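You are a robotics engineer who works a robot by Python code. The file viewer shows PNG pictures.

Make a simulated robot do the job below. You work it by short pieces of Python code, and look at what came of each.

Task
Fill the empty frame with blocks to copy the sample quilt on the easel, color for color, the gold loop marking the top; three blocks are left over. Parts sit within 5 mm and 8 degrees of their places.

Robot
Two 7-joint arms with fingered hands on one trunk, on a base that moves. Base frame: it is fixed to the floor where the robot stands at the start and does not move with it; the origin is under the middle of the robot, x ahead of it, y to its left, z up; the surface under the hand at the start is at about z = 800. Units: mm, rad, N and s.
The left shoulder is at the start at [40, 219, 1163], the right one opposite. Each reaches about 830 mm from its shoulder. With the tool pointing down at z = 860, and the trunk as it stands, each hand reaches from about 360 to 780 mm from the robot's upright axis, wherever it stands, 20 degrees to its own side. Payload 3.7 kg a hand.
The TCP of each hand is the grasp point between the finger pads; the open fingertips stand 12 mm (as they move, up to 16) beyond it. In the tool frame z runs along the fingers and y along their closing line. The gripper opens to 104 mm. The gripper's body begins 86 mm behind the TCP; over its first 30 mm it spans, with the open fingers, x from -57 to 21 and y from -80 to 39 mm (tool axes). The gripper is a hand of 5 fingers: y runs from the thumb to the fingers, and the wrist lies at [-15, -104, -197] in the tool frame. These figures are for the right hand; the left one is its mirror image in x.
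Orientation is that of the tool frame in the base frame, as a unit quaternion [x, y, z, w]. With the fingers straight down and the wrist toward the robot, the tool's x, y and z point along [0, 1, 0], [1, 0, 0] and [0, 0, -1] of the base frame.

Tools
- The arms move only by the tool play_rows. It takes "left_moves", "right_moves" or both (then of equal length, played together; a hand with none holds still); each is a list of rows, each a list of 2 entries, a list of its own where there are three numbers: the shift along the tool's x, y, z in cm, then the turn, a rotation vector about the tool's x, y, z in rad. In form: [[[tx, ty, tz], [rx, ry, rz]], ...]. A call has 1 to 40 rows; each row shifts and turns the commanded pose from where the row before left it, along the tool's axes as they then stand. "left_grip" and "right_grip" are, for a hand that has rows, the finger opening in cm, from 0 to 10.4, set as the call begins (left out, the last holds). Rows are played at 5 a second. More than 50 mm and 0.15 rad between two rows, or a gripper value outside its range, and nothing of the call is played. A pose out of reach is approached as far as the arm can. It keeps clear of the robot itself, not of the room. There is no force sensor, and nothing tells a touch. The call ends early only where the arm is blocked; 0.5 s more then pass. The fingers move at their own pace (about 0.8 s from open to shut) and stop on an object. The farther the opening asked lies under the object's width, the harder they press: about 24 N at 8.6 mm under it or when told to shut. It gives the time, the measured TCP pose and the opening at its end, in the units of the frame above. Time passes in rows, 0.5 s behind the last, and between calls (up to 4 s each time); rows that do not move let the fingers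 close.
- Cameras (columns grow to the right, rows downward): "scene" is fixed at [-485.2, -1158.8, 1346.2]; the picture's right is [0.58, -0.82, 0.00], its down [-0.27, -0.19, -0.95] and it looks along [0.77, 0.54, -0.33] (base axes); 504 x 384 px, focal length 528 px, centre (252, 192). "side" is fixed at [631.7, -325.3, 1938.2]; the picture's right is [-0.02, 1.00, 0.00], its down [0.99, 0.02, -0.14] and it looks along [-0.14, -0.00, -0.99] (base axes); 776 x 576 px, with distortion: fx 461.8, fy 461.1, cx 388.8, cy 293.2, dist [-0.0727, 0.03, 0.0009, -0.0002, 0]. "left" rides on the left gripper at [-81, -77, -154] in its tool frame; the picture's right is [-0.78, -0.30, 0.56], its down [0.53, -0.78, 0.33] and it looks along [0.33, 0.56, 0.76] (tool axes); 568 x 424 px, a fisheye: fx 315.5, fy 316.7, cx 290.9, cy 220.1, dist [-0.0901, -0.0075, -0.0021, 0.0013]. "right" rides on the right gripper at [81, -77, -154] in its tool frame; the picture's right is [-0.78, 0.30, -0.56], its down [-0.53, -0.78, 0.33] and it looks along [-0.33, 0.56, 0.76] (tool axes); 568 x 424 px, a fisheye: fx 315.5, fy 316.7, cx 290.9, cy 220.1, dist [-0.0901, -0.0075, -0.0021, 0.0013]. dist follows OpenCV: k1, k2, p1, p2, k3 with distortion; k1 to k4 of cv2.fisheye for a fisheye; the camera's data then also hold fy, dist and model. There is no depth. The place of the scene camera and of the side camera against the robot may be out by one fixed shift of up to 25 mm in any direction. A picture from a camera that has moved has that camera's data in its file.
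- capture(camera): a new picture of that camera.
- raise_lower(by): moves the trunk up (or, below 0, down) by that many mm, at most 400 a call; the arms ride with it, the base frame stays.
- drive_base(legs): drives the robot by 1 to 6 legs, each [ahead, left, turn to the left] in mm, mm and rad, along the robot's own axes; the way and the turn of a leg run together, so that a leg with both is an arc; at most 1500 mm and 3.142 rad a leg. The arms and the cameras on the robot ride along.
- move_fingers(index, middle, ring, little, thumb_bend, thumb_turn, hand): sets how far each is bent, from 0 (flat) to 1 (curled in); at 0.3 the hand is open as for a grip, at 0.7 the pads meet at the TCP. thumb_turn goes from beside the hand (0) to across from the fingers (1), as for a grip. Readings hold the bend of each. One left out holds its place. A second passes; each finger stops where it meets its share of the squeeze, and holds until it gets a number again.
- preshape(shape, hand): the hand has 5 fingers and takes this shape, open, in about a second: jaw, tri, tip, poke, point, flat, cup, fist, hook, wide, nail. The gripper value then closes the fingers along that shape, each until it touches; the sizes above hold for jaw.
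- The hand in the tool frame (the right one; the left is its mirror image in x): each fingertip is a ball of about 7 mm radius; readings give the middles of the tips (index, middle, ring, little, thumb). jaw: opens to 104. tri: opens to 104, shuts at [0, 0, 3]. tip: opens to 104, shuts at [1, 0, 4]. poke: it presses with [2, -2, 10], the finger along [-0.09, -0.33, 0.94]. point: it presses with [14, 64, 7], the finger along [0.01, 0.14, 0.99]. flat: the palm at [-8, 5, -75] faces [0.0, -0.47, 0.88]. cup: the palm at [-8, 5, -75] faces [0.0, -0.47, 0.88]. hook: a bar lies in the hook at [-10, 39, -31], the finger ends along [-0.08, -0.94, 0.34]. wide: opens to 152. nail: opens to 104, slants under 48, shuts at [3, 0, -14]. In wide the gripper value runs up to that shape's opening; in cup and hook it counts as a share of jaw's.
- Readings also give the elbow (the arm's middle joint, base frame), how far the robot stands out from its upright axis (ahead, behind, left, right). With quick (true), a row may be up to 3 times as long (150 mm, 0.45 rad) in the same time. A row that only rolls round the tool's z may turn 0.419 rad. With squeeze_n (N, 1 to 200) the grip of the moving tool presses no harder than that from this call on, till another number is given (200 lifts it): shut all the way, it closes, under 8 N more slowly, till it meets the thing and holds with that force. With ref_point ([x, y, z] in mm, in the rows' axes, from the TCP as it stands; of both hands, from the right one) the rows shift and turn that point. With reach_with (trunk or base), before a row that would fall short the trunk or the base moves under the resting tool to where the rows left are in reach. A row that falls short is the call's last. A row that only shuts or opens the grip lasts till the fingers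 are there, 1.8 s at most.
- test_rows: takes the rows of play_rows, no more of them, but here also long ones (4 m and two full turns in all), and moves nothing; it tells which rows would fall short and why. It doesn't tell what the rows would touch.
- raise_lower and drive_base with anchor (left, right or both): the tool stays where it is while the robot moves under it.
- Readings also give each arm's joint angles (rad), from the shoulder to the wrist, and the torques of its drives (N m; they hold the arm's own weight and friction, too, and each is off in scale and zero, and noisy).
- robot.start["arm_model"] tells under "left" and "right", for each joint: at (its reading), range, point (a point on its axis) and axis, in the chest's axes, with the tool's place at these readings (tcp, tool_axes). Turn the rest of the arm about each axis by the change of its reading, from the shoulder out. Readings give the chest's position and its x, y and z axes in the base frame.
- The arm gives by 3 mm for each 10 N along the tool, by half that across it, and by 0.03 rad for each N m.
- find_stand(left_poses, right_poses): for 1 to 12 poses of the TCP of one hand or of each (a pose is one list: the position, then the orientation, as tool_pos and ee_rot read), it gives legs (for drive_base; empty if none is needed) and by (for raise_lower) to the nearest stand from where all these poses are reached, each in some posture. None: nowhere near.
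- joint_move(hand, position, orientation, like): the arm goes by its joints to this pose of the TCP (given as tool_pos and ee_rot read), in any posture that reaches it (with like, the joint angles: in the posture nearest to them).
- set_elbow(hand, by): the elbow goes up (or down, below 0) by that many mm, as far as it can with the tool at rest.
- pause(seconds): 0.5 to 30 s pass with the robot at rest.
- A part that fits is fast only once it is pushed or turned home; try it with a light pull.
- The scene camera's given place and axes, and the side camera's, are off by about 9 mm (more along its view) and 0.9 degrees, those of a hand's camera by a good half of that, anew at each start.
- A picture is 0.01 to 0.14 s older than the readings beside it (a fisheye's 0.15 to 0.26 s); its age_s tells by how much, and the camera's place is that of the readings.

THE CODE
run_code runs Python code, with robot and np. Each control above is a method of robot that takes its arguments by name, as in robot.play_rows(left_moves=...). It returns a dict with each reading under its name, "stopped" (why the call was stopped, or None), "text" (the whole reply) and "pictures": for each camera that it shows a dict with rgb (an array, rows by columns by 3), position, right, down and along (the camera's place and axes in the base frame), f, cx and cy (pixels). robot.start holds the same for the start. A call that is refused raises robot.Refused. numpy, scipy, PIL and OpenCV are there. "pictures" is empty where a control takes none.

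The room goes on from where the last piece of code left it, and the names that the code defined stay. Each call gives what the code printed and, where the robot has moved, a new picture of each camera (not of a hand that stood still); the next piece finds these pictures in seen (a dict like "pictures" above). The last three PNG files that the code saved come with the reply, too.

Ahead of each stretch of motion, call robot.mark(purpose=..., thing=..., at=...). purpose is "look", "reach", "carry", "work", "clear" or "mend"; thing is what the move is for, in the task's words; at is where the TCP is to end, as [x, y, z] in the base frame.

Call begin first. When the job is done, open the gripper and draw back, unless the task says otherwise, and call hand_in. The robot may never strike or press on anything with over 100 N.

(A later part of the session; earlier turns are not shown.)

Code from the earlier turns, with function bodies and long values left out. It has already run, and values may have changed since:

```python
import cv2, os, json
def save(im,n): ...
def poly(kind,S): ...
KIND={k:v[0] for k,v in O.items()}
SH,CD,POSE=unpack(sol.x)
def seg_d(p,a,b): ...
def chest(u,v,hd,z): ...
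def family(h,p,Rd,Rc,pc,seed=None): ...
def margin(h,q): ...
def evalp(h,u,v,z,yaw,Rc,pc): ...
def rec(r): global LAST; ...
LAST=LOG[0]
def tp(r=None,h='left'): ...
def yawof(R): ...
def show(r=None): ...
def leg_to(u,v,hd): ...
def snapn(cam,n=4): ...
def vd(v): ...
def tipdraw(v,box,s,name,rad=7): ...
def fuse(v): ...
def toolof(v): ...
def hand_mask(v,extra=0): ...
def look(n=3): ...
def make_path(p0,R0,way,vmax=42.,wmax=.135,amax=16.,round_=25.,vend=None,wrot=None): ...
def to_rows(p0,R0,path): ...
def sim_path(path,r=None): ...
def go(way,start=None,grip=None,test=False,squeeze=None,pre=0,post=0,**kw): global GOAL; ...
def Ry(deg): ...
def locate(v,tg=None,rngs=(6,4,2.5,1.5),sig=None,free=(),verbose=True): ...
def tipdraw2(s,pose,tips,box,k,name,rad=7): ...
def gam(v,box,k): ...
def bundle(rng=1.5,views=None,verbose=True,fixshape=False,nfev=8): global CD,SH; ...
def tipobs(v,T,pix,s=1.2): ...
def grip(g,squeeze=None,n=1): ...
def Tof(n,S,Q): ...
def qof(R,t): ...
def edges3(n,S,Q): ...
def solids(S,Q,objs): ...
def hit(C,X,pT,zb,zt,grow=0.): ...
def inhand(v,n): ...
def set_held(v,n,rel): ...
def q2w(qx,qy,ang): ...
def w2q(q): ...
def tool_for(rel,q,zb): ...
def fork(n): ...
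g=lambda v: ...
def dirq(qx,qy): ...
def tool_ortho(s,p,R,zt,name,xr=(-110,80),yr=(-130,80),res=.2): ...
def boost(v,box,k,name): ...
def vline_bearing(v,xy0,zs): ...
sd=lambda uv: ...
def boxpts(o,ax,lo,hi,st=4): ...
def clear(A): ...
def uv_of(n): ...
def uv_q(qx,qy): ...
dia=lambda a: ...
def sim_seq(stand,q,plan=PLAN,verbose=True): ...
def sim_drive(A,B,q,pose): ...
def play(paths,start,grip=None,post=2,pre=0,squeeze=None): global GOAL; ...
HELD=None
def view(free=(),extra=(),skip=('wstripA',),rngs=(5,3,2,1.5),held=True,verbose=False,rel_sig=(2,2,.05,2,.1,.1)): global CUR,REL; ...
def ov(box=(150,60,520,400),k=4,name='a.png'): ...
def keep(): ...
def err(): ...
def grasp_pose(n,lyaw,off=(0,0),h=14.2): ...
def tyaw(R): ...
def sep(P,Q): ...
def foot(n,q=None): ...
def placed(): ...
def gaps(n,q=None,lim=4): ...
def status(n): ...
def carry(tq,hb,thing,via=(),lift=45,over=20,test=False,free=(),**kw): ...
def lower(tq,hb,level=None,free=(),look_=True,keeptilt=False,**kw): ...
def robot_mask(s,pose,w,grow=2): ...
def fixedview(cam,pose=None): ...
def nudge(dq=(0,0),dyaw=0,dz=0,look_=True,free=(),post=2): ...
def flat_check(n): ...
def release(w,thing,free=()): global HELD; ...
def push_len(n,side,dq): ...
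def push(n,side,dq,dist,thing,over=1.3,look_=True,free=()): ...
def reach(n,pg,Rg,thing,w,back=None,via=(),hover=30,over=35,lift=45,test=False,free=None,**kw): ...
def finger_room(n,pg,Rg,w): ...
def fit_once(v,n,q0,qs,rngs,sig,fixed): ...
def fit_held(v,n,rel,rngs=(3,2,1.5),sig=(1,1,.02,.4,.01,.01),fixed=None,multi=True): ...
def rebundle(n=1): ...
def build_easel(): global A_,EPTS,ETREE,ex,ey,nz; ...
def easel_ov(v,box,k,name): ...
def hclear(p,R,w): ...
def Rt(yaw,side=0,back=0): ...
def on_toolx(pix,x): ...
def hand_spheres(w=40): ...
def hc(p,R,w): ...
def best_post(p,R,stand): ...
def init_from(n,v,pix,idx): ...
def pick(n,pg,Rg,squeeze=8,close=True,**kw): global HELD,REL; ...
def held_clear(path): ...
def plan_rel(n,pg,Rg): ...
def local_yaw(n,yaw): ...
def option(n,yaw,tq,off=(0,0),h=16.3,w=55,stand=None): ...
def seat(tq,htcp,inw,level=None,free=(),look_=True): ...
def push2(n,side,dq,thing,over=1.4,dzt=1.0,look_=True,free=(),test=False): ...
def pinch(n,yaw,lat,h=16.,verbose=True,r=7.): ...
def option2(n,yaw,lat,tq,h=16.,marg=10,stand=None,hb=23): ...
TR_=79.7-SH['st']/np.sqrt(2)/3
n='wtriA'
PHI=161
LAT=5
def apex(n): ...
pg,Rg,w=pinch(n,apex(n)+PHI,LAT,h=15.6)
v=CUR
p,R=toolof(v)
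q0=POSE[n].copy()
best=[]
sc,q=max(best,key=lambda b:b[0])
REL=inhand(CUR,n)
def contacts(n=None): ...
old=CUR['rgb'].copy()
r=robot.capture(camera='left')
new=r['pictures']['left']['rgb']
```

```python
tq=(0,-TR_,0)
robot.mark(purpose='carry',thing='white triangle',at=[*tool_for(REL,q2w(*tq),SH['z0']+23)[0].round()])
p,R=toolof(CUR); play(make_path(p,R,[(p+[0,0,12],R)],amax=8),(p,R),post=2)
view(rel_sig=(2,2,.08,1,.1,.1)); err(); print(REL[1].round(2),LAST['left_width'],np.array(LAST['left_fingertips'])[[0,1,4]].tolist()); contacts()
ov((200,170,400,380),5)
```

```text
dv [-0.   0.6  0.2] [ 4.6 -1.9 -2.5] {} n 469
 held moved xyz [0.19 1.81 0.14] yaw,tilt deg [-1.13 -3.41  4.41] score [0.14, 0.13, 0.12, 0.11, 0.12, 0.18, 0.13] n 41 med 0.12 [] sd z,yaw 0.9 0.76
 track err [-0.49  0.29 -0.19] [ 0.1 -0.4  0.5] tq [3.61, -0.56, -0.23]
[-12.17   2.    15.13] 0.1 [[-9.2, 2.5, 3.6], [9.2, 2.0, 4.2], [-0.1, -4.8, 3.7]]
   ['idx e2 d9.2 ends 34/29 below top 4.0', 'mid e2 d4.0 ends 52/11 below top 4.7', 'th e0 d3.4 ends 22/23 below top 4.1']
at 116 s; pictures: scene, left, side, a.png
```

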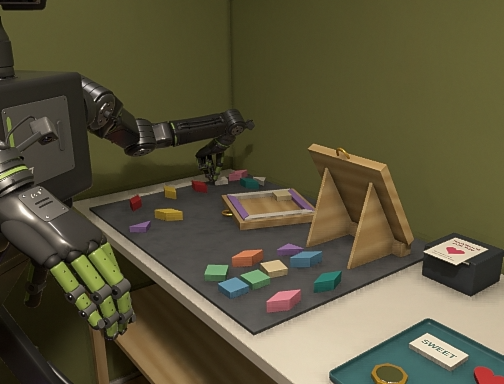

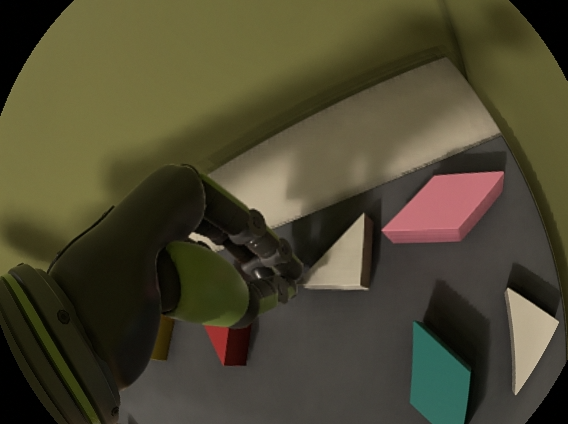

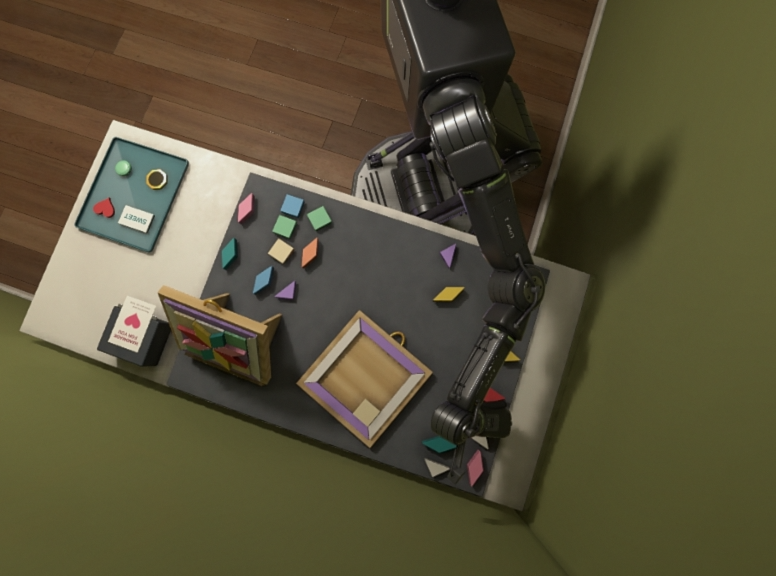

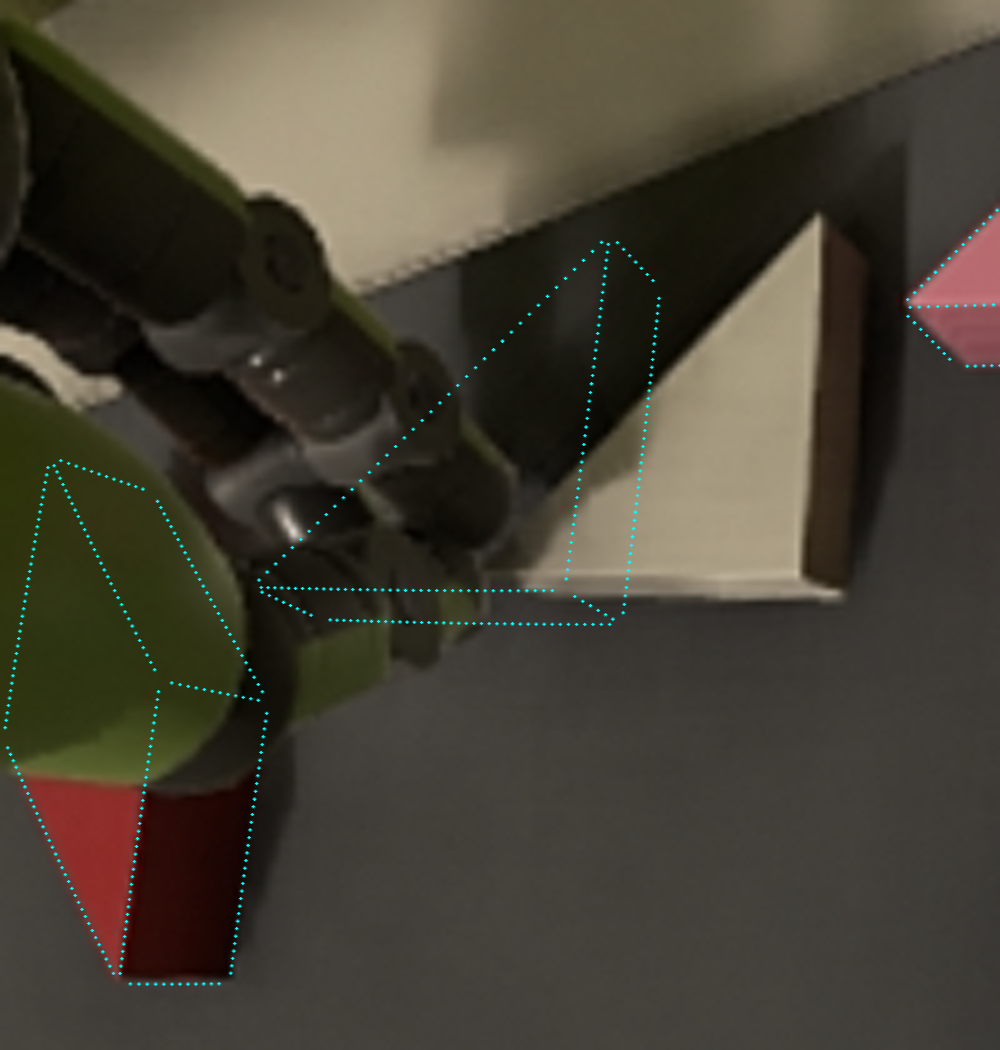

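```python
HELD=None; v=CUR; p,R=toolof(v); qb=POSE[n][:3].copy(); best=[]
def search(n,c,ds=(-6,-3,0,3,6),das=(-8,-4,0,4,8),v=None,zb=None):
    v=v or CUR; best=[]; zb=SH['z0'] if zb is None else zb
    for dx in ds:
      for dy in ds:
        for da in das:
            q=np.r_[c[:3]+[dx,dy,np.radians(da)],zb,0,0]
            sc,q,G,GF,s_=fit_once(v,n,q,q,(3,1.5),(4,4,.1,.05,.002,.002),[]); best.append((sc,q))
    sc,q=max(best,key=lambda b:b[0]); POSE[n]=q[:3].copy(); print(' search',round(sc,2),sorted(round(float(b[0]),2) for b in best)[-5:]); return sc
search(n,qb+np.r_[(R@[-29,2,0])[:2],0],ds=(-5,0,5),das=(-5,0,5))
view(free=[n]); print(uv_of(n),apex(n))
ov((200,150,568,424),3)
for yaw in(120,135,145,158.3):
  for tilt in(0,-6):
    for st in[(90,-202,-56,1163),(90,-202,-75,1163),(90,-260,-70,1130),(90,-260,-85,1163)]:
        c=q2w(0,-55,0); pd=np.r_[c[:2],SH['z0']+35]; Rd=Rt(yaw,0,tilt)
        print(yaw,tilt,st,best_post(pd,Rd,st),hclear(pd,Rd,30))
```

```text
search 0.39 [0.3, 0.32, 0.39, 0.39, 0.39]
   wtriA moved [-0.02 -0.  ] -0.03
 dv [-0.   0.6  0.2] [ 4.4 -1.8 -2.5] {'wtriA': (85, 0.09)} n 557
[820.402 156.503] -60.871347986564615
120 0 (90, -202, -56, 1163) (0.38, 0.51) easel 73(0) far 16(18) mat 38(15)
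120 0 (90, -202, -75, 1163) (0.53, 0.89) easel 73(0) far 16(18) mat 38(15)
120 0 (90, -260, -70, 1130) (0.54, 0.96) easel 73(0) far 16(18) mat 38(15)
120 0 (90, -260, -85, 1163) (0.57, 0.95) easel 73(0) far 16(18) mat 38(15)
120 -6 (90, -202, -56, 1163) (0.49, 0.73) easel 82(0) far 25(18) mat 35(15)
120 -6 (90, -202, -75, 1163) (0.63, 1.01) easel 82(0) far 25(18) mat 35(15)
120 -6 (90, -260, -70, 1130) (0.59, 1.06) easel 82(0) far 25(18) mat 35(15)
120 -6 (90, -260, -85, 1163) (0.61, 1.04) easel 82(0) far 25(18) mat 35(15)
135 0 (90, -202, -56, 1163) None easel 98(0) far 12(18) mat 38(15)
135 0 (90, -202, -75, 1163) None easel 98(0) far 12(18) mat 38(15)
135 0 (90, -260, -70, 1130) (0.38, 0.75) easel 98(0) far 12(18) mat 38(15)
135 0 (90, -260, -85, 1163) (0.43, 0.72) easel 98(0) far 12(18) mat 38(15)
135 -6 (90, -202, -56, 1163) None easel 102(0) far 25(18) mat 35(15)
135 -6 (90, -202, -75, 1163) (0.5, 0.87) easel 102(0) far 25(18) mat 35(15)
135 -6 (90, -260, -70, 1130) (0.51, 0.91) easel 102(0) far 25(18) mat 35(15)
135 -6 (90, -260, -85, 1163) (0.52, 0.88) easel 102(0) far 25(18) mat 35(15)
145 0 (90, -202, -56, 1163) None easel 114(1) far 14(18) mat 38(15)
145 0 (90, -202, -75, 1163) None easel 114(1) far 14(18) mat 38(15)
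145 0 (90, -260, -70, 1130) None easel 114(1) far 14(18) mat 38(15)
145 0 (90, -260, -85, 1163) None easel 114(1) far 14(18) mat 38(15)
145 -6 (90, -202, -56, 1163) None easel 115(0) far 29(18) mat 35(15)
145 -6 (90, -202, -75, 1163) (0.44, 0.77) easel 115(0) far 29(18) mat 35(15)
145 -6 (90, -260, -70, 1130) (0.41, 0.81) easel 115(0) far 29(18) mat 35(15)
145 -6 (90, -260, -85, 1163) (0.45, 0.77) easel 115(0) far 29(18) mat 35(15)
158.3 0 (90, -202, -56, 1163) None easel 124(4) far 4(0) mat 38(15)
158.3 0 (90, -202, -75, 1163) None easel 124(4) far 4(0) mat 38(15)
158.3 0 (90, -260, -70, 1130) None easel 124(4) far 4(0) mat 38(15)
158.3 0 (90, -260, -85, 1163) None easel 124(4) far 4(0) mat 38(15)
158.3 -6 (90, -202, -56, 1163) None easel 127(4) far 23(0) mat 35(15)
158.3 -6 (90, -202, -75, 1163) None easel 127(4) far 23(0) mat 35(15)
158.3 -6 (90, -260, -70, 1130) None easel 127(4) far 23(0) mat 35(15)
158.3 -6 (90, -260, -85, 1163) (0.07, 0.6) easel 127(4) far 23(0) mat 35(15)
at 116 s; pictures: a.png
```

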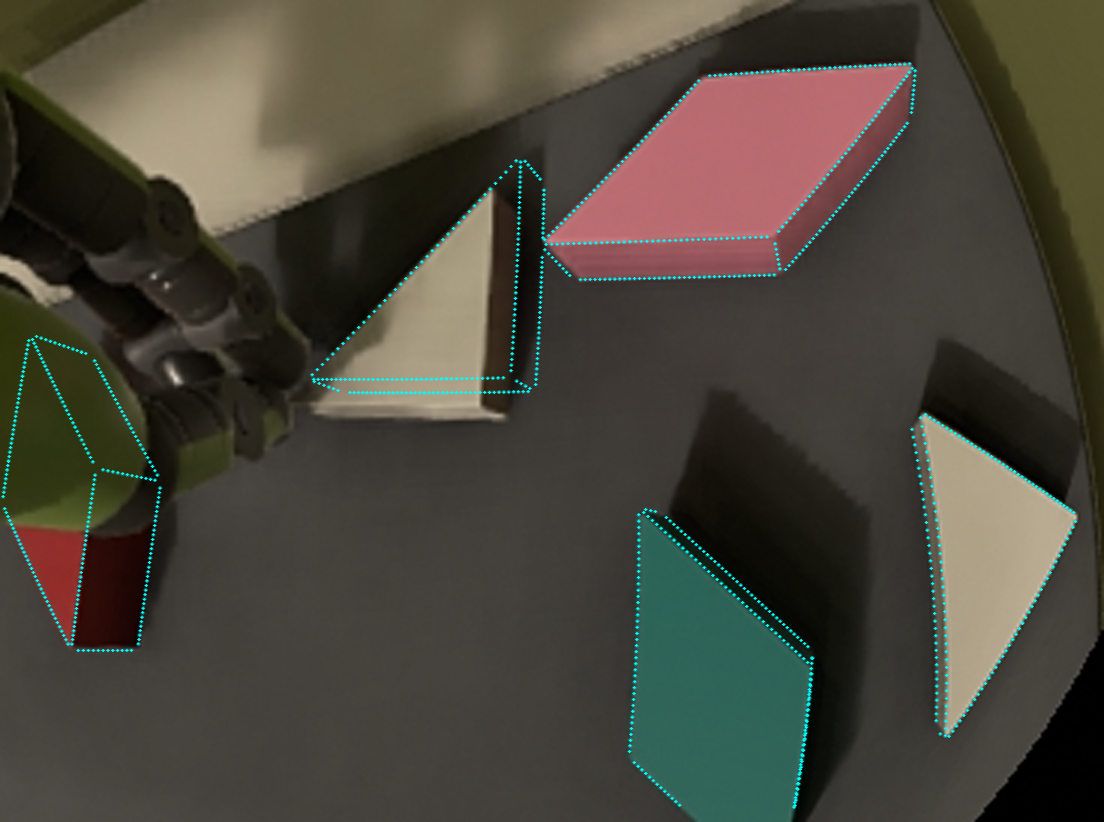

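```python
search(n,POSE[n]+np.r_[(R@[3,-10,0])[:2],0],ds=(-3,0,3),das=(-3,0,3))
view(free=[n]); print(uv_of(n),apex(n))
ov((200,150,568,424),3)
for phi in(140,144,148):
  for lat in(-8,-9,-10,-11,-12):
    pinch(n,apex(n)+phi,lat)
```

```text
search 0.36 [0.34, 0.35, 0.36, 0.36, 0.36]
   wtriA moved [-0.08  0.04] -0.2
 dv [-0.   0.6  0.2] [ 4.5 -1.9 -2.5] {'wtriA': (103, 0.19)} n 575
[818.204 149.032] -60.96806466640848
   wtriA yaw 79.0 lat -8 w 44.2 [('idx', 'y29.1 e1 ends 52/-7 ang -95'), ('mid', 'y15.9 e2 ends 18/45 ang 40'), ('th', 'y-29.1 e0 ends 40/5 ang 5')]
   wtriA yaw 79.0 lat -9 w 44.3 [('idx', 'y29.2 e1 ends 52/-7 ang -95'), ('mid', 'y16.8 e2 ends 17/47 ang 40'), ('th', 'y-29.2 e0 ends 41/4 ang 5')]
   wtriA yaw 79.0 lat -10 w 44.3 [('idx', 'y29.1 e1 ends 52/-7 ang -95'), ('mid', 'y17.7 e2 ends 15/48 ang 40'), ('th', 'y-29.1 e0 ends 42/3 ang 5')]
   wtriA yaw 79.0 lat -11 w 44.1 [('idx', 'y29.1 e1 ends 52/-7 ang -95'), ('mid', 'y18.7 e2 ends 14/49 ang 40'), ('th', 'y-29.1 e0 ends 43/2 ang 5')]
   wtriA yaw 79.0 lat -12 w 43.7 [('idx', 'y28.9 e1 ends 51/-6 ang -95'), ('mid', 'y19.8 e2 ends 13/51 ang 40'), ('th', 'y-28.9 e0 ends 44/1 ang 5')]
   wtriA yaw 83.0 lat -8 w 43.2 [('idx', 'y28.6 e1 ends 51/-6 ang -99'), ('mid', 'y16.1 e2 ends 20/44 ang 36'), ('th', 'y-28.6 e0 ends 42/3 ang 9')]
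   wtriA yaw 83.0 lat -9 w 43.7 [('idx', 'y28.8 e1 ends 51/-6 ang -99'), ('mid', 'y16.7 e2 ends 19/45 ang 36'), ('th', 'y-28.8 e0 ends 43/2 ang 9')]
   wtriA yaw 83.0 lat -10 w 44.0 [('idx', 'y29.0 e1 ends 52/-7 ang -99'), ('mid', 'y17.4 e2 ends 17/46 ang 36'), ('th', 'y-29.0 e0 ends 44/1 ang 9')]
   wtriA yaw 83.0 lat -11 w 44.2 [('idx', 'y29.1 e1 ends 52/-7 ang -99'), ('mid', 'y18.2 e2 ends 16/47 ang 36'), ('th', 'y-29.1 e0 ends 45/0 ang 9')]
   wtriA yaw 83.0 lat -12 w 44.2 [('idx', 'y29.1 e1 ends 52/-7 ang -99'), ('mid', 'y19.1 e2 ends 15/48 ang 36'), ('th', 'y-29.1 e0 ends 46/-1 ang 9')]
   wtriA yaw 87.0 lat -8 w 41.6 [('idx', 'y27.8 e2 ends 1/63 ang 32'), ('mid', 'y16.8 e2 ends 22/42 ang 32'), ('th', 'y-27.8 e0 ends 43/2 ang 13')]
   wtriA yaw 87.0 lat -9 w 42.5 [('idx', 'y28.2 e1 ends 50/-5 ang -103'), ('mid', 'y17.2 e2 ends 21/43 ang 32'), ('th', 'y-28.2 e0 ends 44/1 ang 13')]
   wtriA yaw 87.0 lat -10 w 43.1 [('idx', 'y28.6 e1 ends 51/-6 ang -103'), ('mid', 'y17.7 e2 ends 19/44 ang 32'), ('th', 'y-28.6 e0 ends 45/-0 ang 13')]
   wtriA yaw 87.0 lat -11 w 43.5 [('idx', 'y28.8 e1 ends 51/-6 ang -103'), ('mid', 'y18.3 e2 ends 18/45 ang 32'), ('th', 'y-28.8 e0 ends 46/-1 ang 13')]
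   wtriA yaw 87.0 lat -12 w 43.7 [('idx', 'y28.8 e1 ends 52/-7 ang -103'), ('mid', 'y18.8 e2 ends 17/46 ang 32'), ('th', 'y-28.8 e0 ends 47/-2 ang 13')]
at 116 s; pictures: a.png
```

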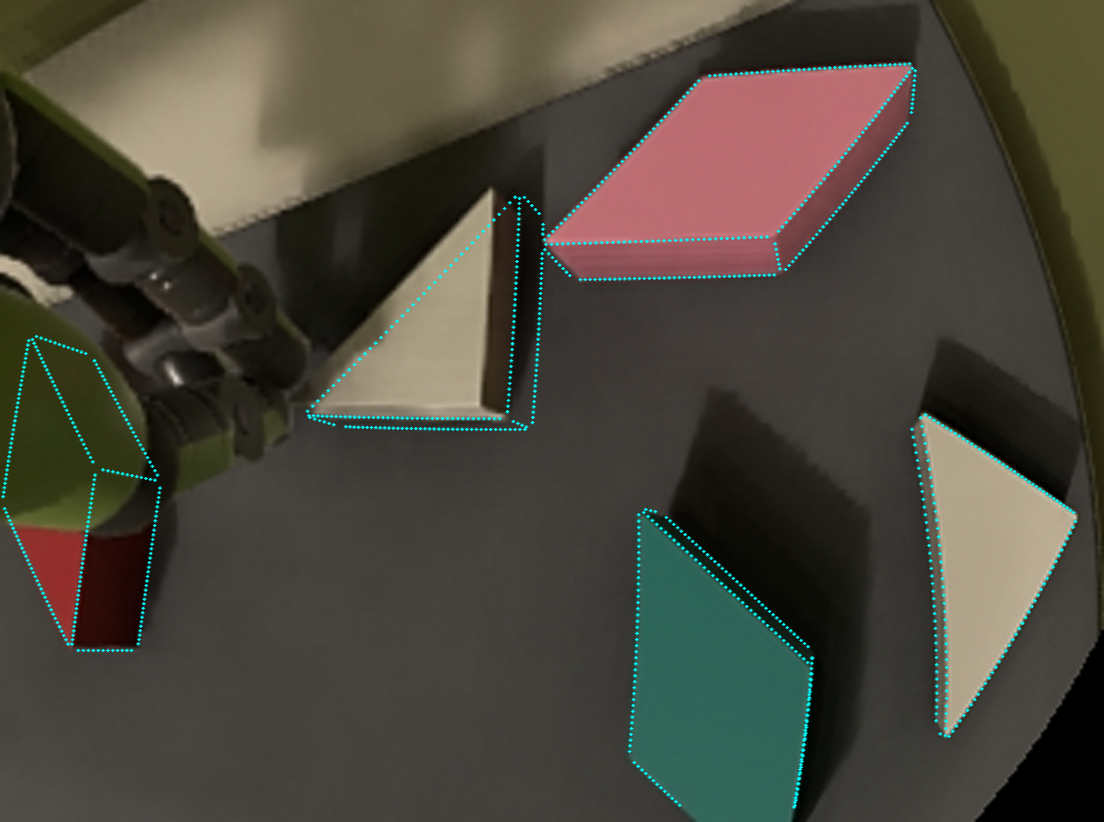

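```python
search(n,POSE[n]+np.r_[(R@[6,1.5,0])[:2],0],ds=(-2,0,2),das=(-3,0,3))
view(free=[n]); print(uv_of(n),apex(n))
ov((200,150,568,424),3)
for phi in(122,126,130):
  for lat in(-5.5,-7,-8.5,-10,-11.5):
    pinch(n,apex(n)+phi,lat)
```

```text
search 0.69 [0.68, 0.69, 0.69, 0.69, 0.69]
   wtriA moved [-0.01  0.01] 0.03
 dv [0.  0.6 0.2] [ 4.1 -1.6 -2.4] {'wtriA': (135, 0.1)} n 603
[813.391 152.679] -60.95929744091961
   wtriA yaw 61.0 lat -5.5 w 42.5 [('idx', 'y28.2 e1 ends 46/-1 ang -77'), ('mid', 'y20.9 e2 ends 10/54 ang 58'), ('th', 'y-28.2 e0 ends 31/14 ang -13')]
   wtriA yaw 61.0 lat -7 w 37.2 [('idx', 'y24.5 e1 ends 40/5 ang -77'), ('mid', 'y25.6 e2 ends 7/56 ang 58'), ('th', 'y-25.6 e0 ends 32/13 ang -13')]
   wtriA yaw 61.0 lat -8.5 w 39.2 [('idx', 'y16.7 e1 ends 33/12 ang -77'), ('mid', 'y26.6 e2 ends 4/59 ang 58'), ('th', 'y-26.6 e0 ends 34/11 ang -13')]
   wtriA yaw 61.0 lat -10 w 41.3 [('idx', 'y8.8 e1 ends 27/18 ang -77'), ('mid', 'y27.6 e2 ends 1/62 ang 58'), ('th', 'y-27.6 e0 ends 35/10 ang -13')]
   wtriA yaw 61.0 lat -11.5 w 43.1 [('idx', 'y1.0 e1 ends 20/25 ang -77'), ('mid', 'y28.6 e1 ends 51/-6 ang -77'), ('th', 'y-28.6 e0 ends 37/8 ang -13')]
   wtriA yaw 65.0 lat -5.5 w 44.9 [('idx', 'y29.4 e1 ends 50/-5 ang -81'), ('mid', 'y17.3 e2 ends 13/50 ang 54'), ('th', 'y-29.4 e0 ends 32/13 ang -9')]
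   wtriA yaw 65.0 lat -7 w 43.1 [('idx', 'y28.5 e1 ends 48/-3 ang -81'), ('mid', 'y20.0 e2 ends 11/53 ang 54'), ('th', 'y-28.5 e0 ends 34/11 ang -9')]
   wtriA yaw 65.0 lat -8.5 w 38.0 [('idx', 'y26.0 e1 ends 43/2 ang -81'), ('mid', 'y24.3 e2 ends 8/55 ang 54'), ('th', 'y-26.0 e0 ends 35/10 ang -9')]
   wtriA yaw 65.0 lat -10 w 38.2 [('idx', 'y16.3 e1 ends 33/11 ang -81'), ('mid', 'y26.1 e2 ends 6/58 ang 54'), ('th', 'y-26.1 e0 ends 37/8 ang -9')]
   wtriA yaw 65.0 lat -11.5 w 40.0 [('idx', 'y5.6 e1 ends 24/21 ang -81'), ('mid', 'y27.0 e2 ends 3/61 ang 54'), ('th', 'y-27.0 e0 ends 38/7 ang -9')]
   wtriA yaw 69.0 lat -5.5 w 45.4 [('idx', 'y29.7 e1 ends 51/-6 ang -85'), ('mid', 'y15.3 e2 ends 16/48 ang 50'), ('th', 'y-29.7 e0 ends 34/11 ang -5')]
   wtriA yaw 69.0 lat -7 w 44.6 [('idx', 'y29.3 e1 ends 51/-6 ang -85'), ('mid', 'y17.3 e2 ends 14/50 ang 50'), ('th', 'y-29.3 e0 ends 35/10 ang -5')]
   wtriA yaw 69.0 lat -8.5 w 43.3 [('idx', 'y28.7 e1 ends 49/-4 ang -85'), ('mid', 'y19.6 e2 ends 11/52 ang 50'), ('th', 'y-28.7 e0 ends 37/8 ang -5')]
   wtriA yaw 69.0 lat -10 w 40.9 [('idx', 'y27.4 e1 ends 47/-2 ang -85'), ('mid', 'y22.5 e2 ends 9/55 ang 50'), ('th', 'y-27.4 e0 ends 38/7 ang -5')]
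   wtriA yaw 69.0 lat -11.5 w 37.6 [('idx', 'y15.2 e1 ends 33/12 ang -85'), ('mid', 'y25.8 e2 ends 7/57 ang 50'), ('th', 'y-25.8 e0 ends 40/5 ang -5')]
at 116 s; pictures: a.png
```

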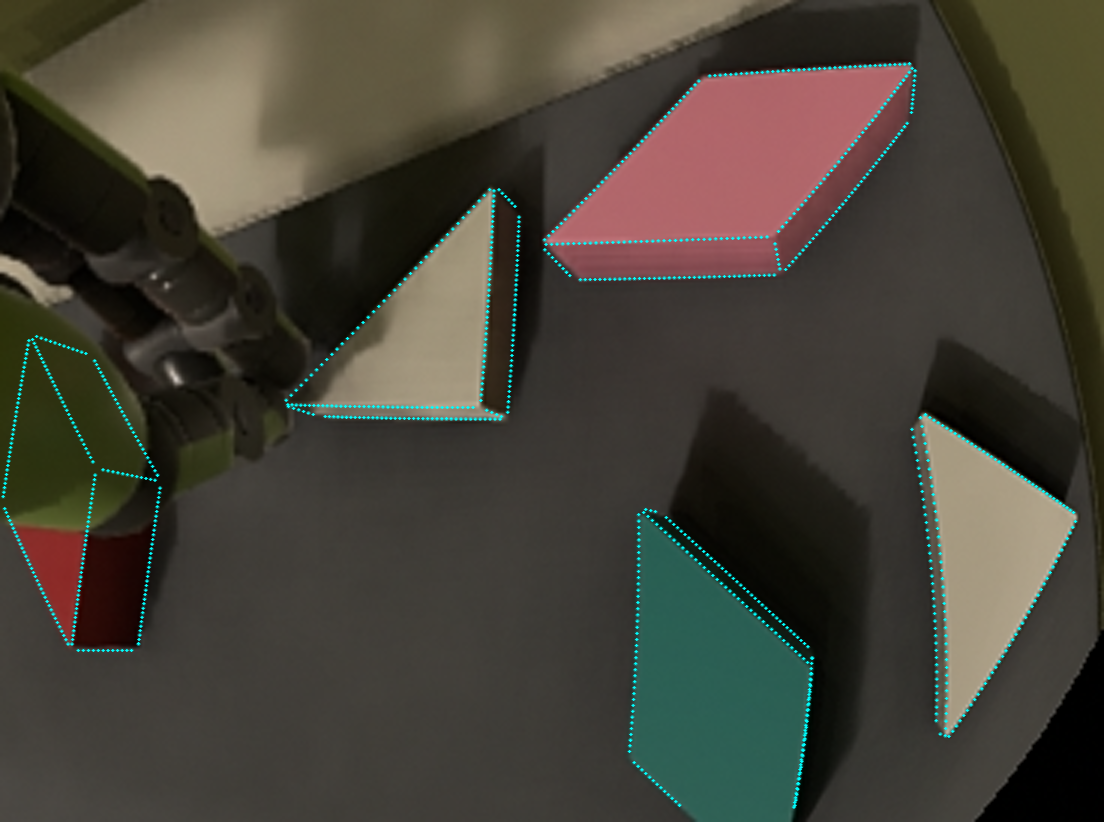

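```python
fork(n); keep()
PHI=124; LAT=-7.8
pg,Rg,pd,Rd,w=option2(n,apex(n)+PHI,LAT,(0,-TR_,0),h=15.6,marg=14)
p,R=toolof(CUR)
way=[(p+[0,0,16],R),(pg+[0,0,30],Rg),(pg+[0,0,22],Rg)]
go(way,start=(p,R),test=True,round_=20,amax=10,vend=8)
robot.mark(purpose='mend',thing='white triangle',at=[*pg.round()])
go(way,start=(p,R),grip=5.2,post=2,round_=20,amax=10,vend=8); show(); view(free=[n]); err()
ov((200,150,568,424),3)
```

```text
wtriA yaw 63.0 lat -7.8 w 36.8 [('idx', 'y25.2 e1 ends 41/4 ang -79'), ('mid', 'y25.4 e2 ends 7/56 ang 56'), ('th', 'y-25.4 e0 ends 34/11 ang -11')]
    pick (0.67, 1.25) easel 360(0) far 93(18) mat 19(15) {} | place -77.7 (0.65, 1.1) easel 115(12) far 84(7) mat 42(15) easel 119(12) far 84(7) mat 92(15)
11 rows every row is in reach (np.True_, 0.08, {'far': 75, 'left': 106, 'easel': 338, 'table': 120}, array([-0.65,  1.  ,  0.98,  1.27,  0.44, -1.5 ,  1.33]))
t 119.8 stopped None | tcp [ 828.9 -100.8  847.6] uvz [820.8 153.1 847.6] yaw 63.09 tilt [0.09 0.21] w 51.8
  q [-0.63  1.    0.97  1.26  0.43 -1.49  1.33] elbow [ 469.  112. 1028.] base [  90. -202.] -56.0 chest z 1165.3 {'far': 91, 'left': 104, 'easel': 362, 'table': 128}
  tips [[-8.9, 32.9, 3.7], [8.8, 32.0, 4.1], [24.9, -8.0, -56.0], [37.0, -8.0, -61.7], [-0.8, -34.4, 2.3]] [0.5, 0.5, 0.95, 0.96, 0.5, 1.0]
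   wtriA moved [ 0.36 -0.01] 0.34
 dv [ 0.1 -0.   0.4] [ 1.3 -2.3 -2. ] {'yellowB': (7, 0.61), 'wtriA': (92, 0.13)} n 594
 track err [-0.52  0.59 -0.39] [ 3.7 -1.1  1.6] tq [3.49, -0.67, 0.12]
at 120 s; pictures: scene, left, side, a.png
```

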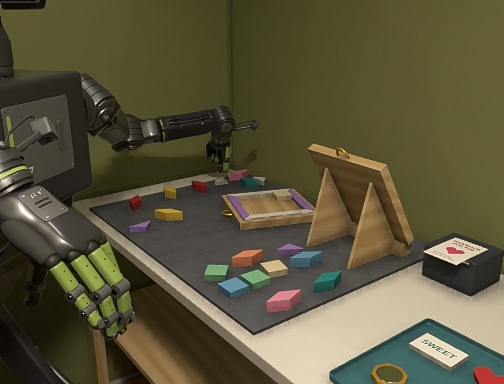

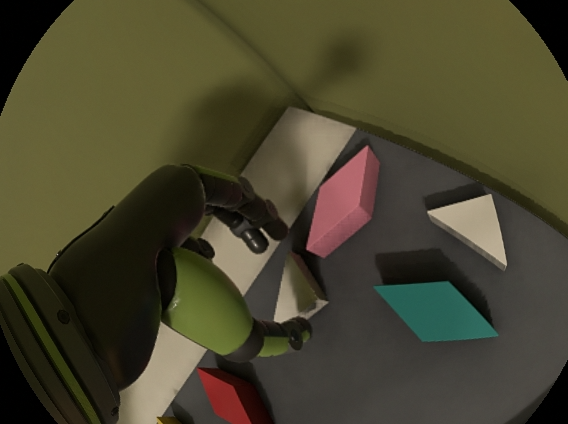

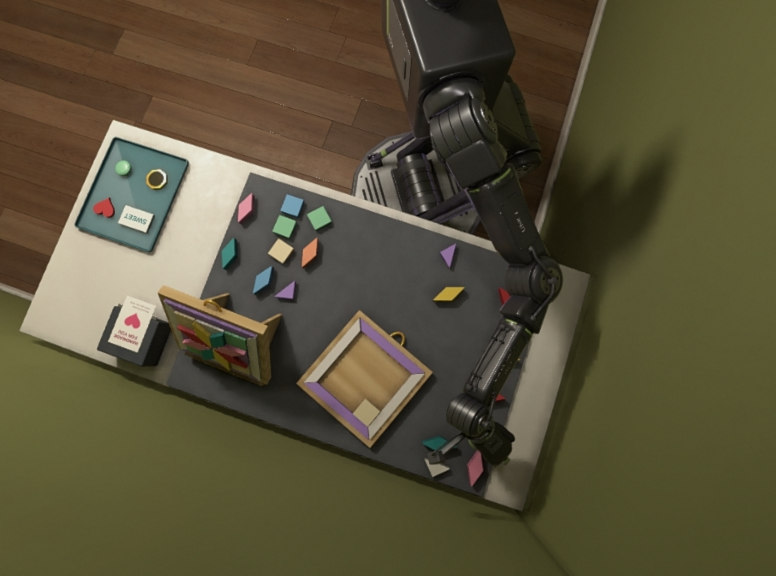

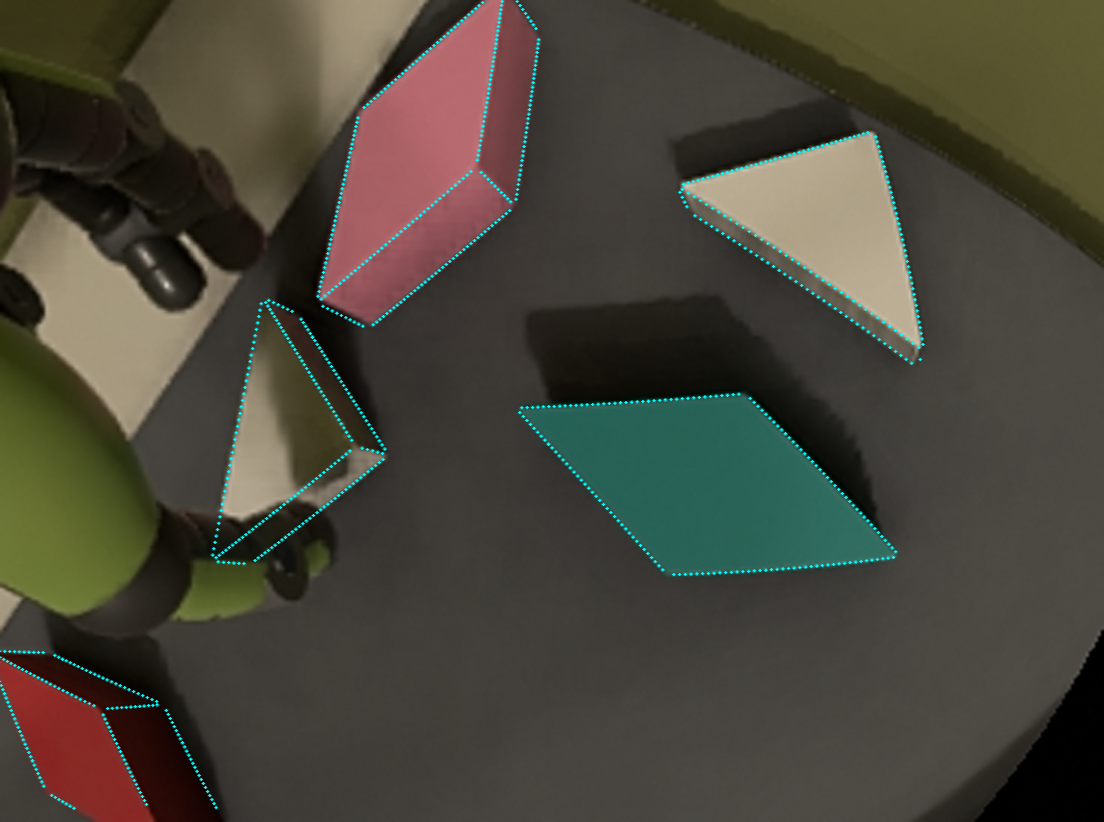

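```python
keep()
pg,Rg,w=pinch(n,apex(n)+PHI,LAT,h=15.4)
def pick2(n,pg,Rg,squeeze=5,settle=3):
    global HELD,REL
    go([(pg,Rg)],start=toolof(CUR),amax=8,vend=5,post=1); print(' tq',LAST['left_joint torques'][3:6],'z',round(tp()[0][2]-SH['z0'],1))
    grip(0,squeeze,n=settle); fork(n)
    view(free=[n]); err(); REL=inhand(CUR,n); HELD=n
    print(' width',LAST['left_width'],'tips',np.array(LAST['left_fingertips'])[[0,1,4]].tolist(),'rel',REL[1].round(2)); contacts()
pick2(n,pg,Rg,5,3)
ov((200,170,400,380),5)
```

```text
wtriA yaw 63.4 lat -7.8 w 36.8 [('idx', 'y25.2 e1 ends 41/4 ang -79'), ('mid', 'y25.4 e2 ends 7/56 ang 56'), ('th', 'y-25.4 e0 ends 34/11 ang -11')]
 tq [2.9, -0.62, 0.12] z 15.1
   wtriA moved [-2.67 -0.64] -5.15
 dv [ 0.5  0.4 -0.1] [-2.2 -0.6 -0.8] {'yellowB': (7, 0.46), 'wtriA': (34, 0.06), 'tealB': (134, 0.24), 'pinkB': (166, 0.31)} n 567
 track err [ 0.94 -0.96  0.26] [ 2.6  4.6 -5.2] tq [3.89, -0.62, 0.13]
 width 24.6 tips [[-9.4, 6.2, 4.9], [8.1, 22.9, 3.9], [-0.1, -28.2, 2.7]] rel [10.5  -6.37 15.72]
   ['idx e1 d6.2 ends 25/20 below top 4.8', 'mid e2 d5.9 ends 7/56 below top 3.7', 'th e0 d7.9 ends 38/7 below top 2.5']
at 123 s; pictures: scene, left, side, a.png
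```

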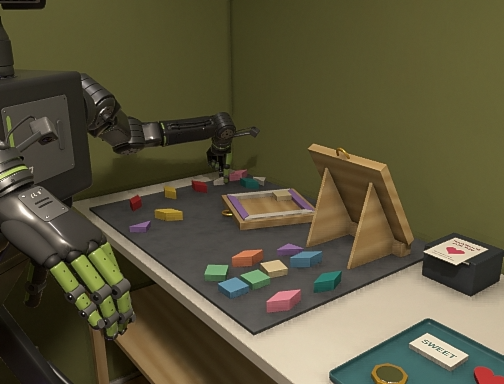

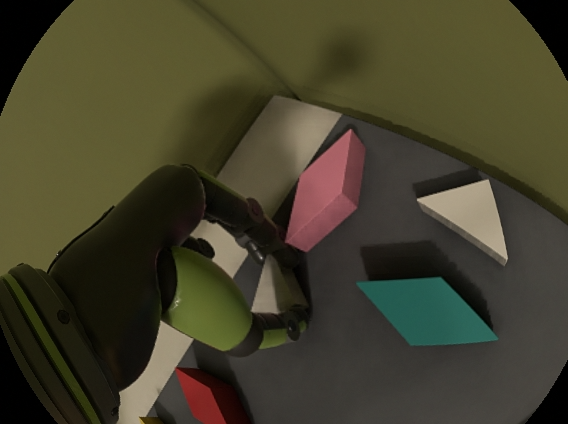

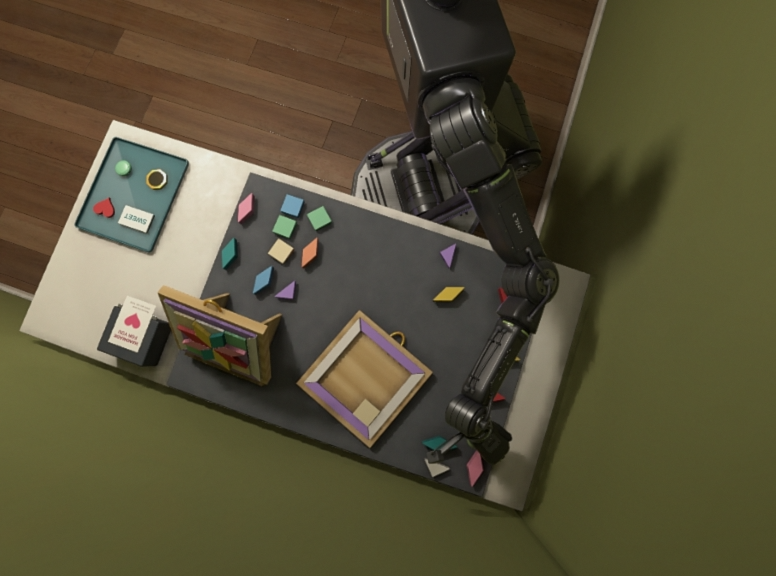

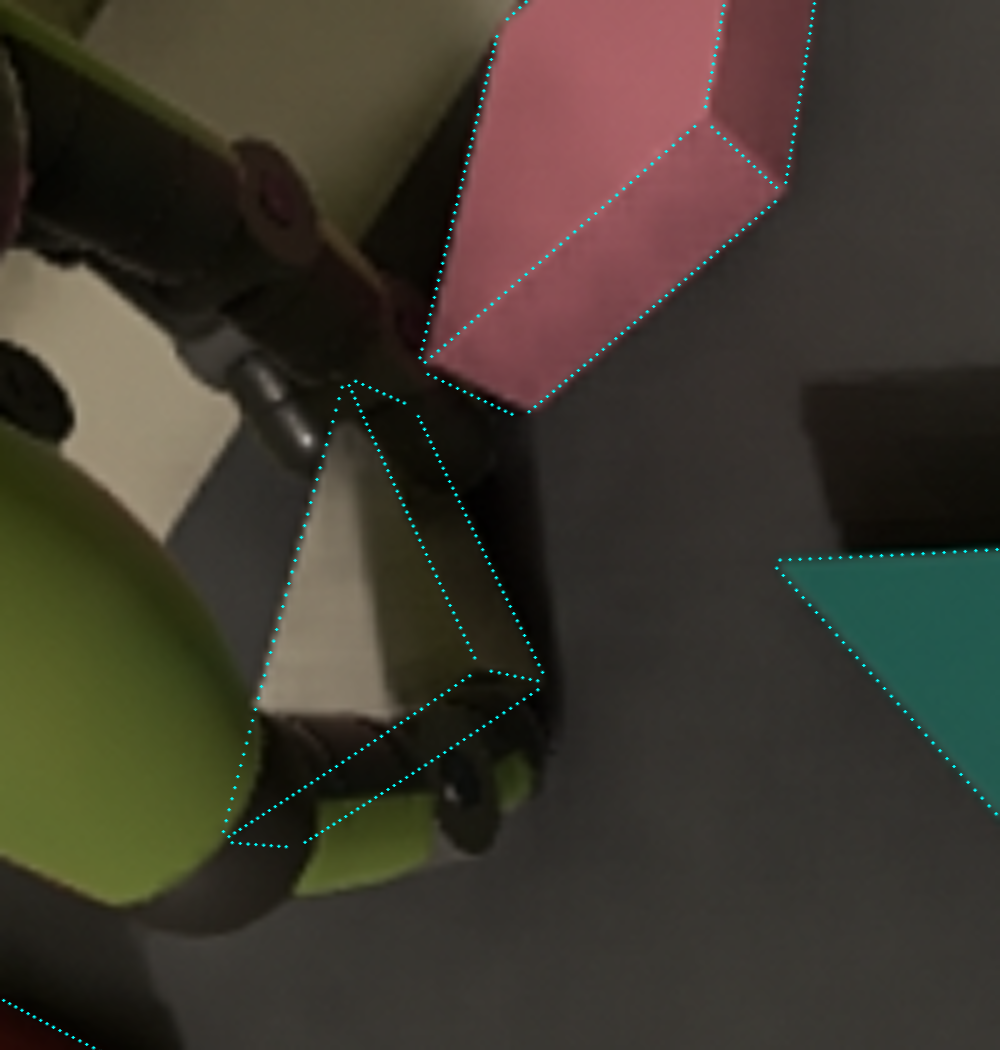

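```python
old=CUR['rgb'].copy()
robot.mark(purpose='carry',thing='white triangle',at=[*tool_for(REL,q2w(*tq),SH['z0']+23)[0].round()])
p,R=toolof(CUR); play(make_path(p,R,[(p+[0,0,8],R)],amax=6),(p,R),post=3)
view(rel_sig=(2,2,.08,1,.1,.1)); err(); print(REL[1].round(2),LAST['left_width'],np.array(LAST['left_fingertips'])[[0,1,4]].tolist()); contacts()
g=lambda a:(255*(a/255.)**.55).astype(np.uint8)
save(np.hstack([cv2.resize(g(a[210:350,220:340]),None,fx=6,fy=6,interpolation=cv2.INTER_CUBIC) for a in(old,CUR['rgb'])]),'b.png')
ov((200,170,400,380),5)
```

```text
dv [ 0.5  0.4 -0. ] [-4.4 -0.7 -0.9] {'tealB': (127, 0.22), 'pinkB': (128, 0.44)} n 487
 held moved xyz [1.16 1.75 0.49] yaw,tilt deg [-3.95 -4.06  2.85] score [0.6, 0.58, 0.59, 0.6, 0.6, 0.61, 0.51] n 27 med 0.16 [] sd z,yaw 0.88 1.86
 track err [-0.78 -0.26 -0.03] [-0.9  0.2 -0.2] tq [3.47, -0.58, 0.14]
[10.89 -4.31 15.23] 19.4 [[-8.3, 5.3, 3.9], [8.4, 21.8, 4.4], [1.1, -24.9, 3.4]]
   ['idx e1 d4.6 ends 24/21 below top 4.3', 'mid e2 d5.3 ends 11/53 below top 4.7', 'th e0 d6.0 ends 39/6 below top 3.7']
at 124 s; pictures: scene, left, side, b.png, a.png
```

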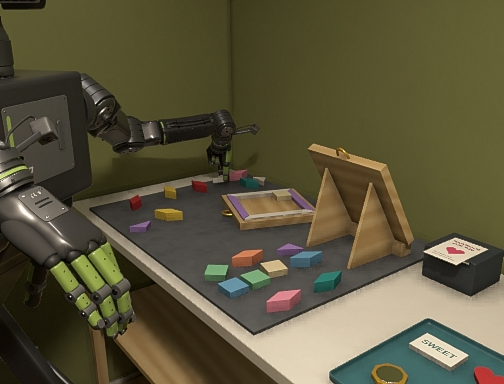

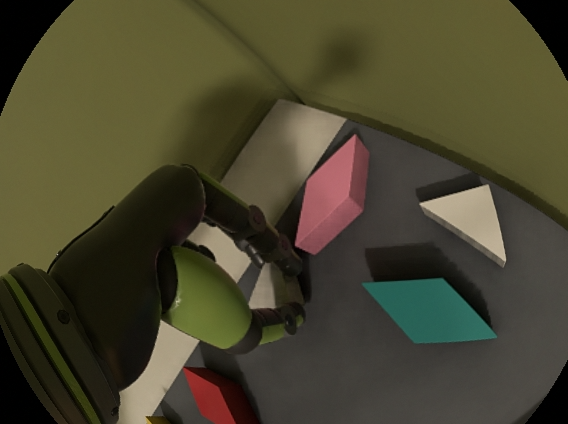

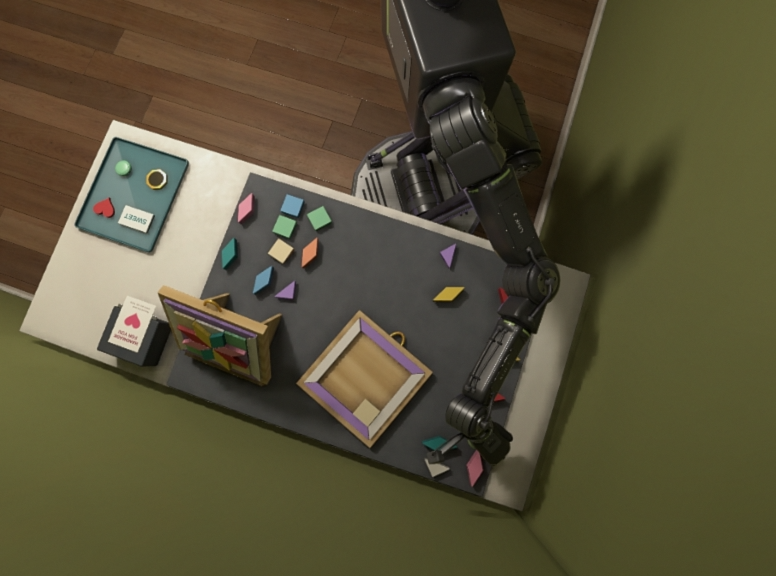

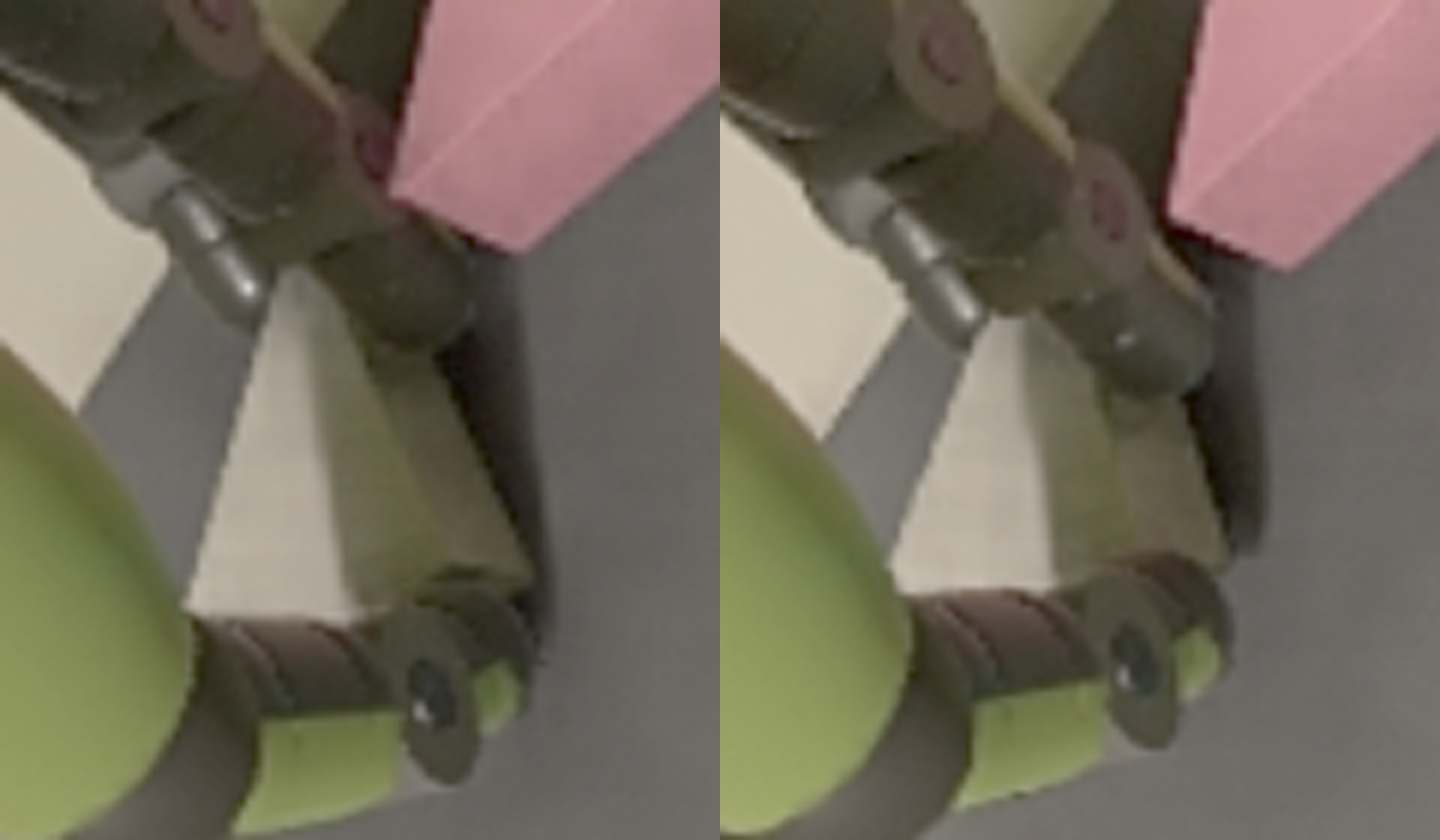

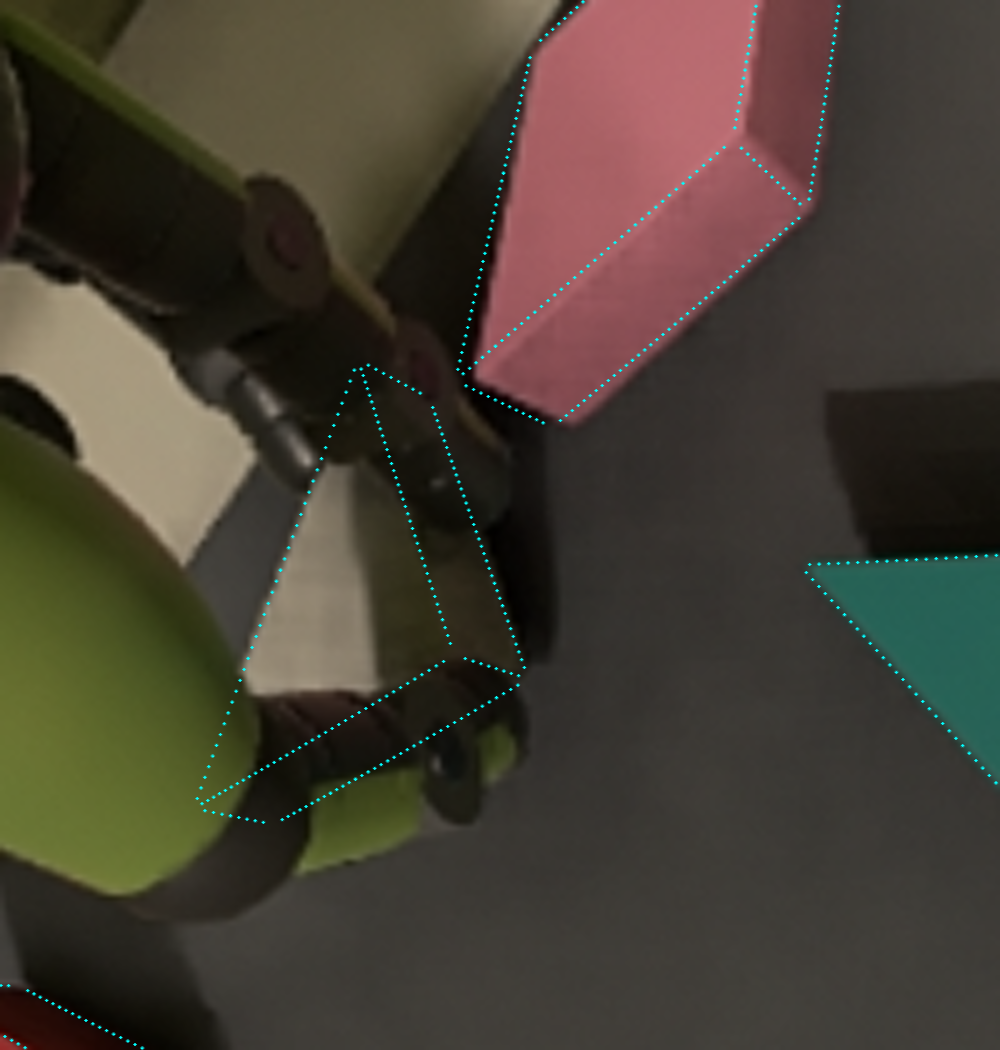

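```python
old=CUR['rgb'].copy(); print(LAST['left_bend'])
rec(robot.pause(seconds=1.0)); fork('pinkB')
view(free=['pinkB'],rel_sig=(2,2,.08,1,.1,.1)); print(REL[1].round(2),LAST['left_width'],np.array(LAST['left_fingertips'])[[0,1,4]].tolist(),LAST['left_bend']); contacts()
save(np.hstack([cv2.resize(g(a[210:350,220:340]),None,fx=6,fy=6,interpolation=cv2.INTER_CUBIC) for a in(old,CUR['rgb'])]),'b.png')
```

```text
[0.7, 0.59, 1.0, 1.0, 0.58, 1.0]
   pinkB moved [ 0.19 -1.26] 2.67
 dv [-0.  -0.4  0.3] [ 0.6 -4.6 -2.3] {'yellowB': (8, 0.38), 'pinkB': (175, 0.12)} n 533
 held moved xyz [ 0.3  -0.01  0.04] yaw,tilt deg [-0.85 -0.12 -0.42] score [0.63, 0.61, 0.62, 0.61, 0.62, 0.61, 0.57] n 25 med 0.13 [] sd z,yaw 0.88 1.87
[10.67 -4.11 15.19] 19.4 [[-8.3, 5.3, 3.9], [8.4, 21.8, 4.4], [1.1, -24.9, 3.4]] [0.7, 0.59, 1.0, 1.0, 0.58, 1.0]
   ['idx e1 d4.3 ends 24/21 below top 4.3', 'mid e2 d5.7 ends 11/52 below top 4.9', 'th e0 d5.9 ends 39/6 below top 3.6']
at 125 s; pictures: scene, side, b.png
```

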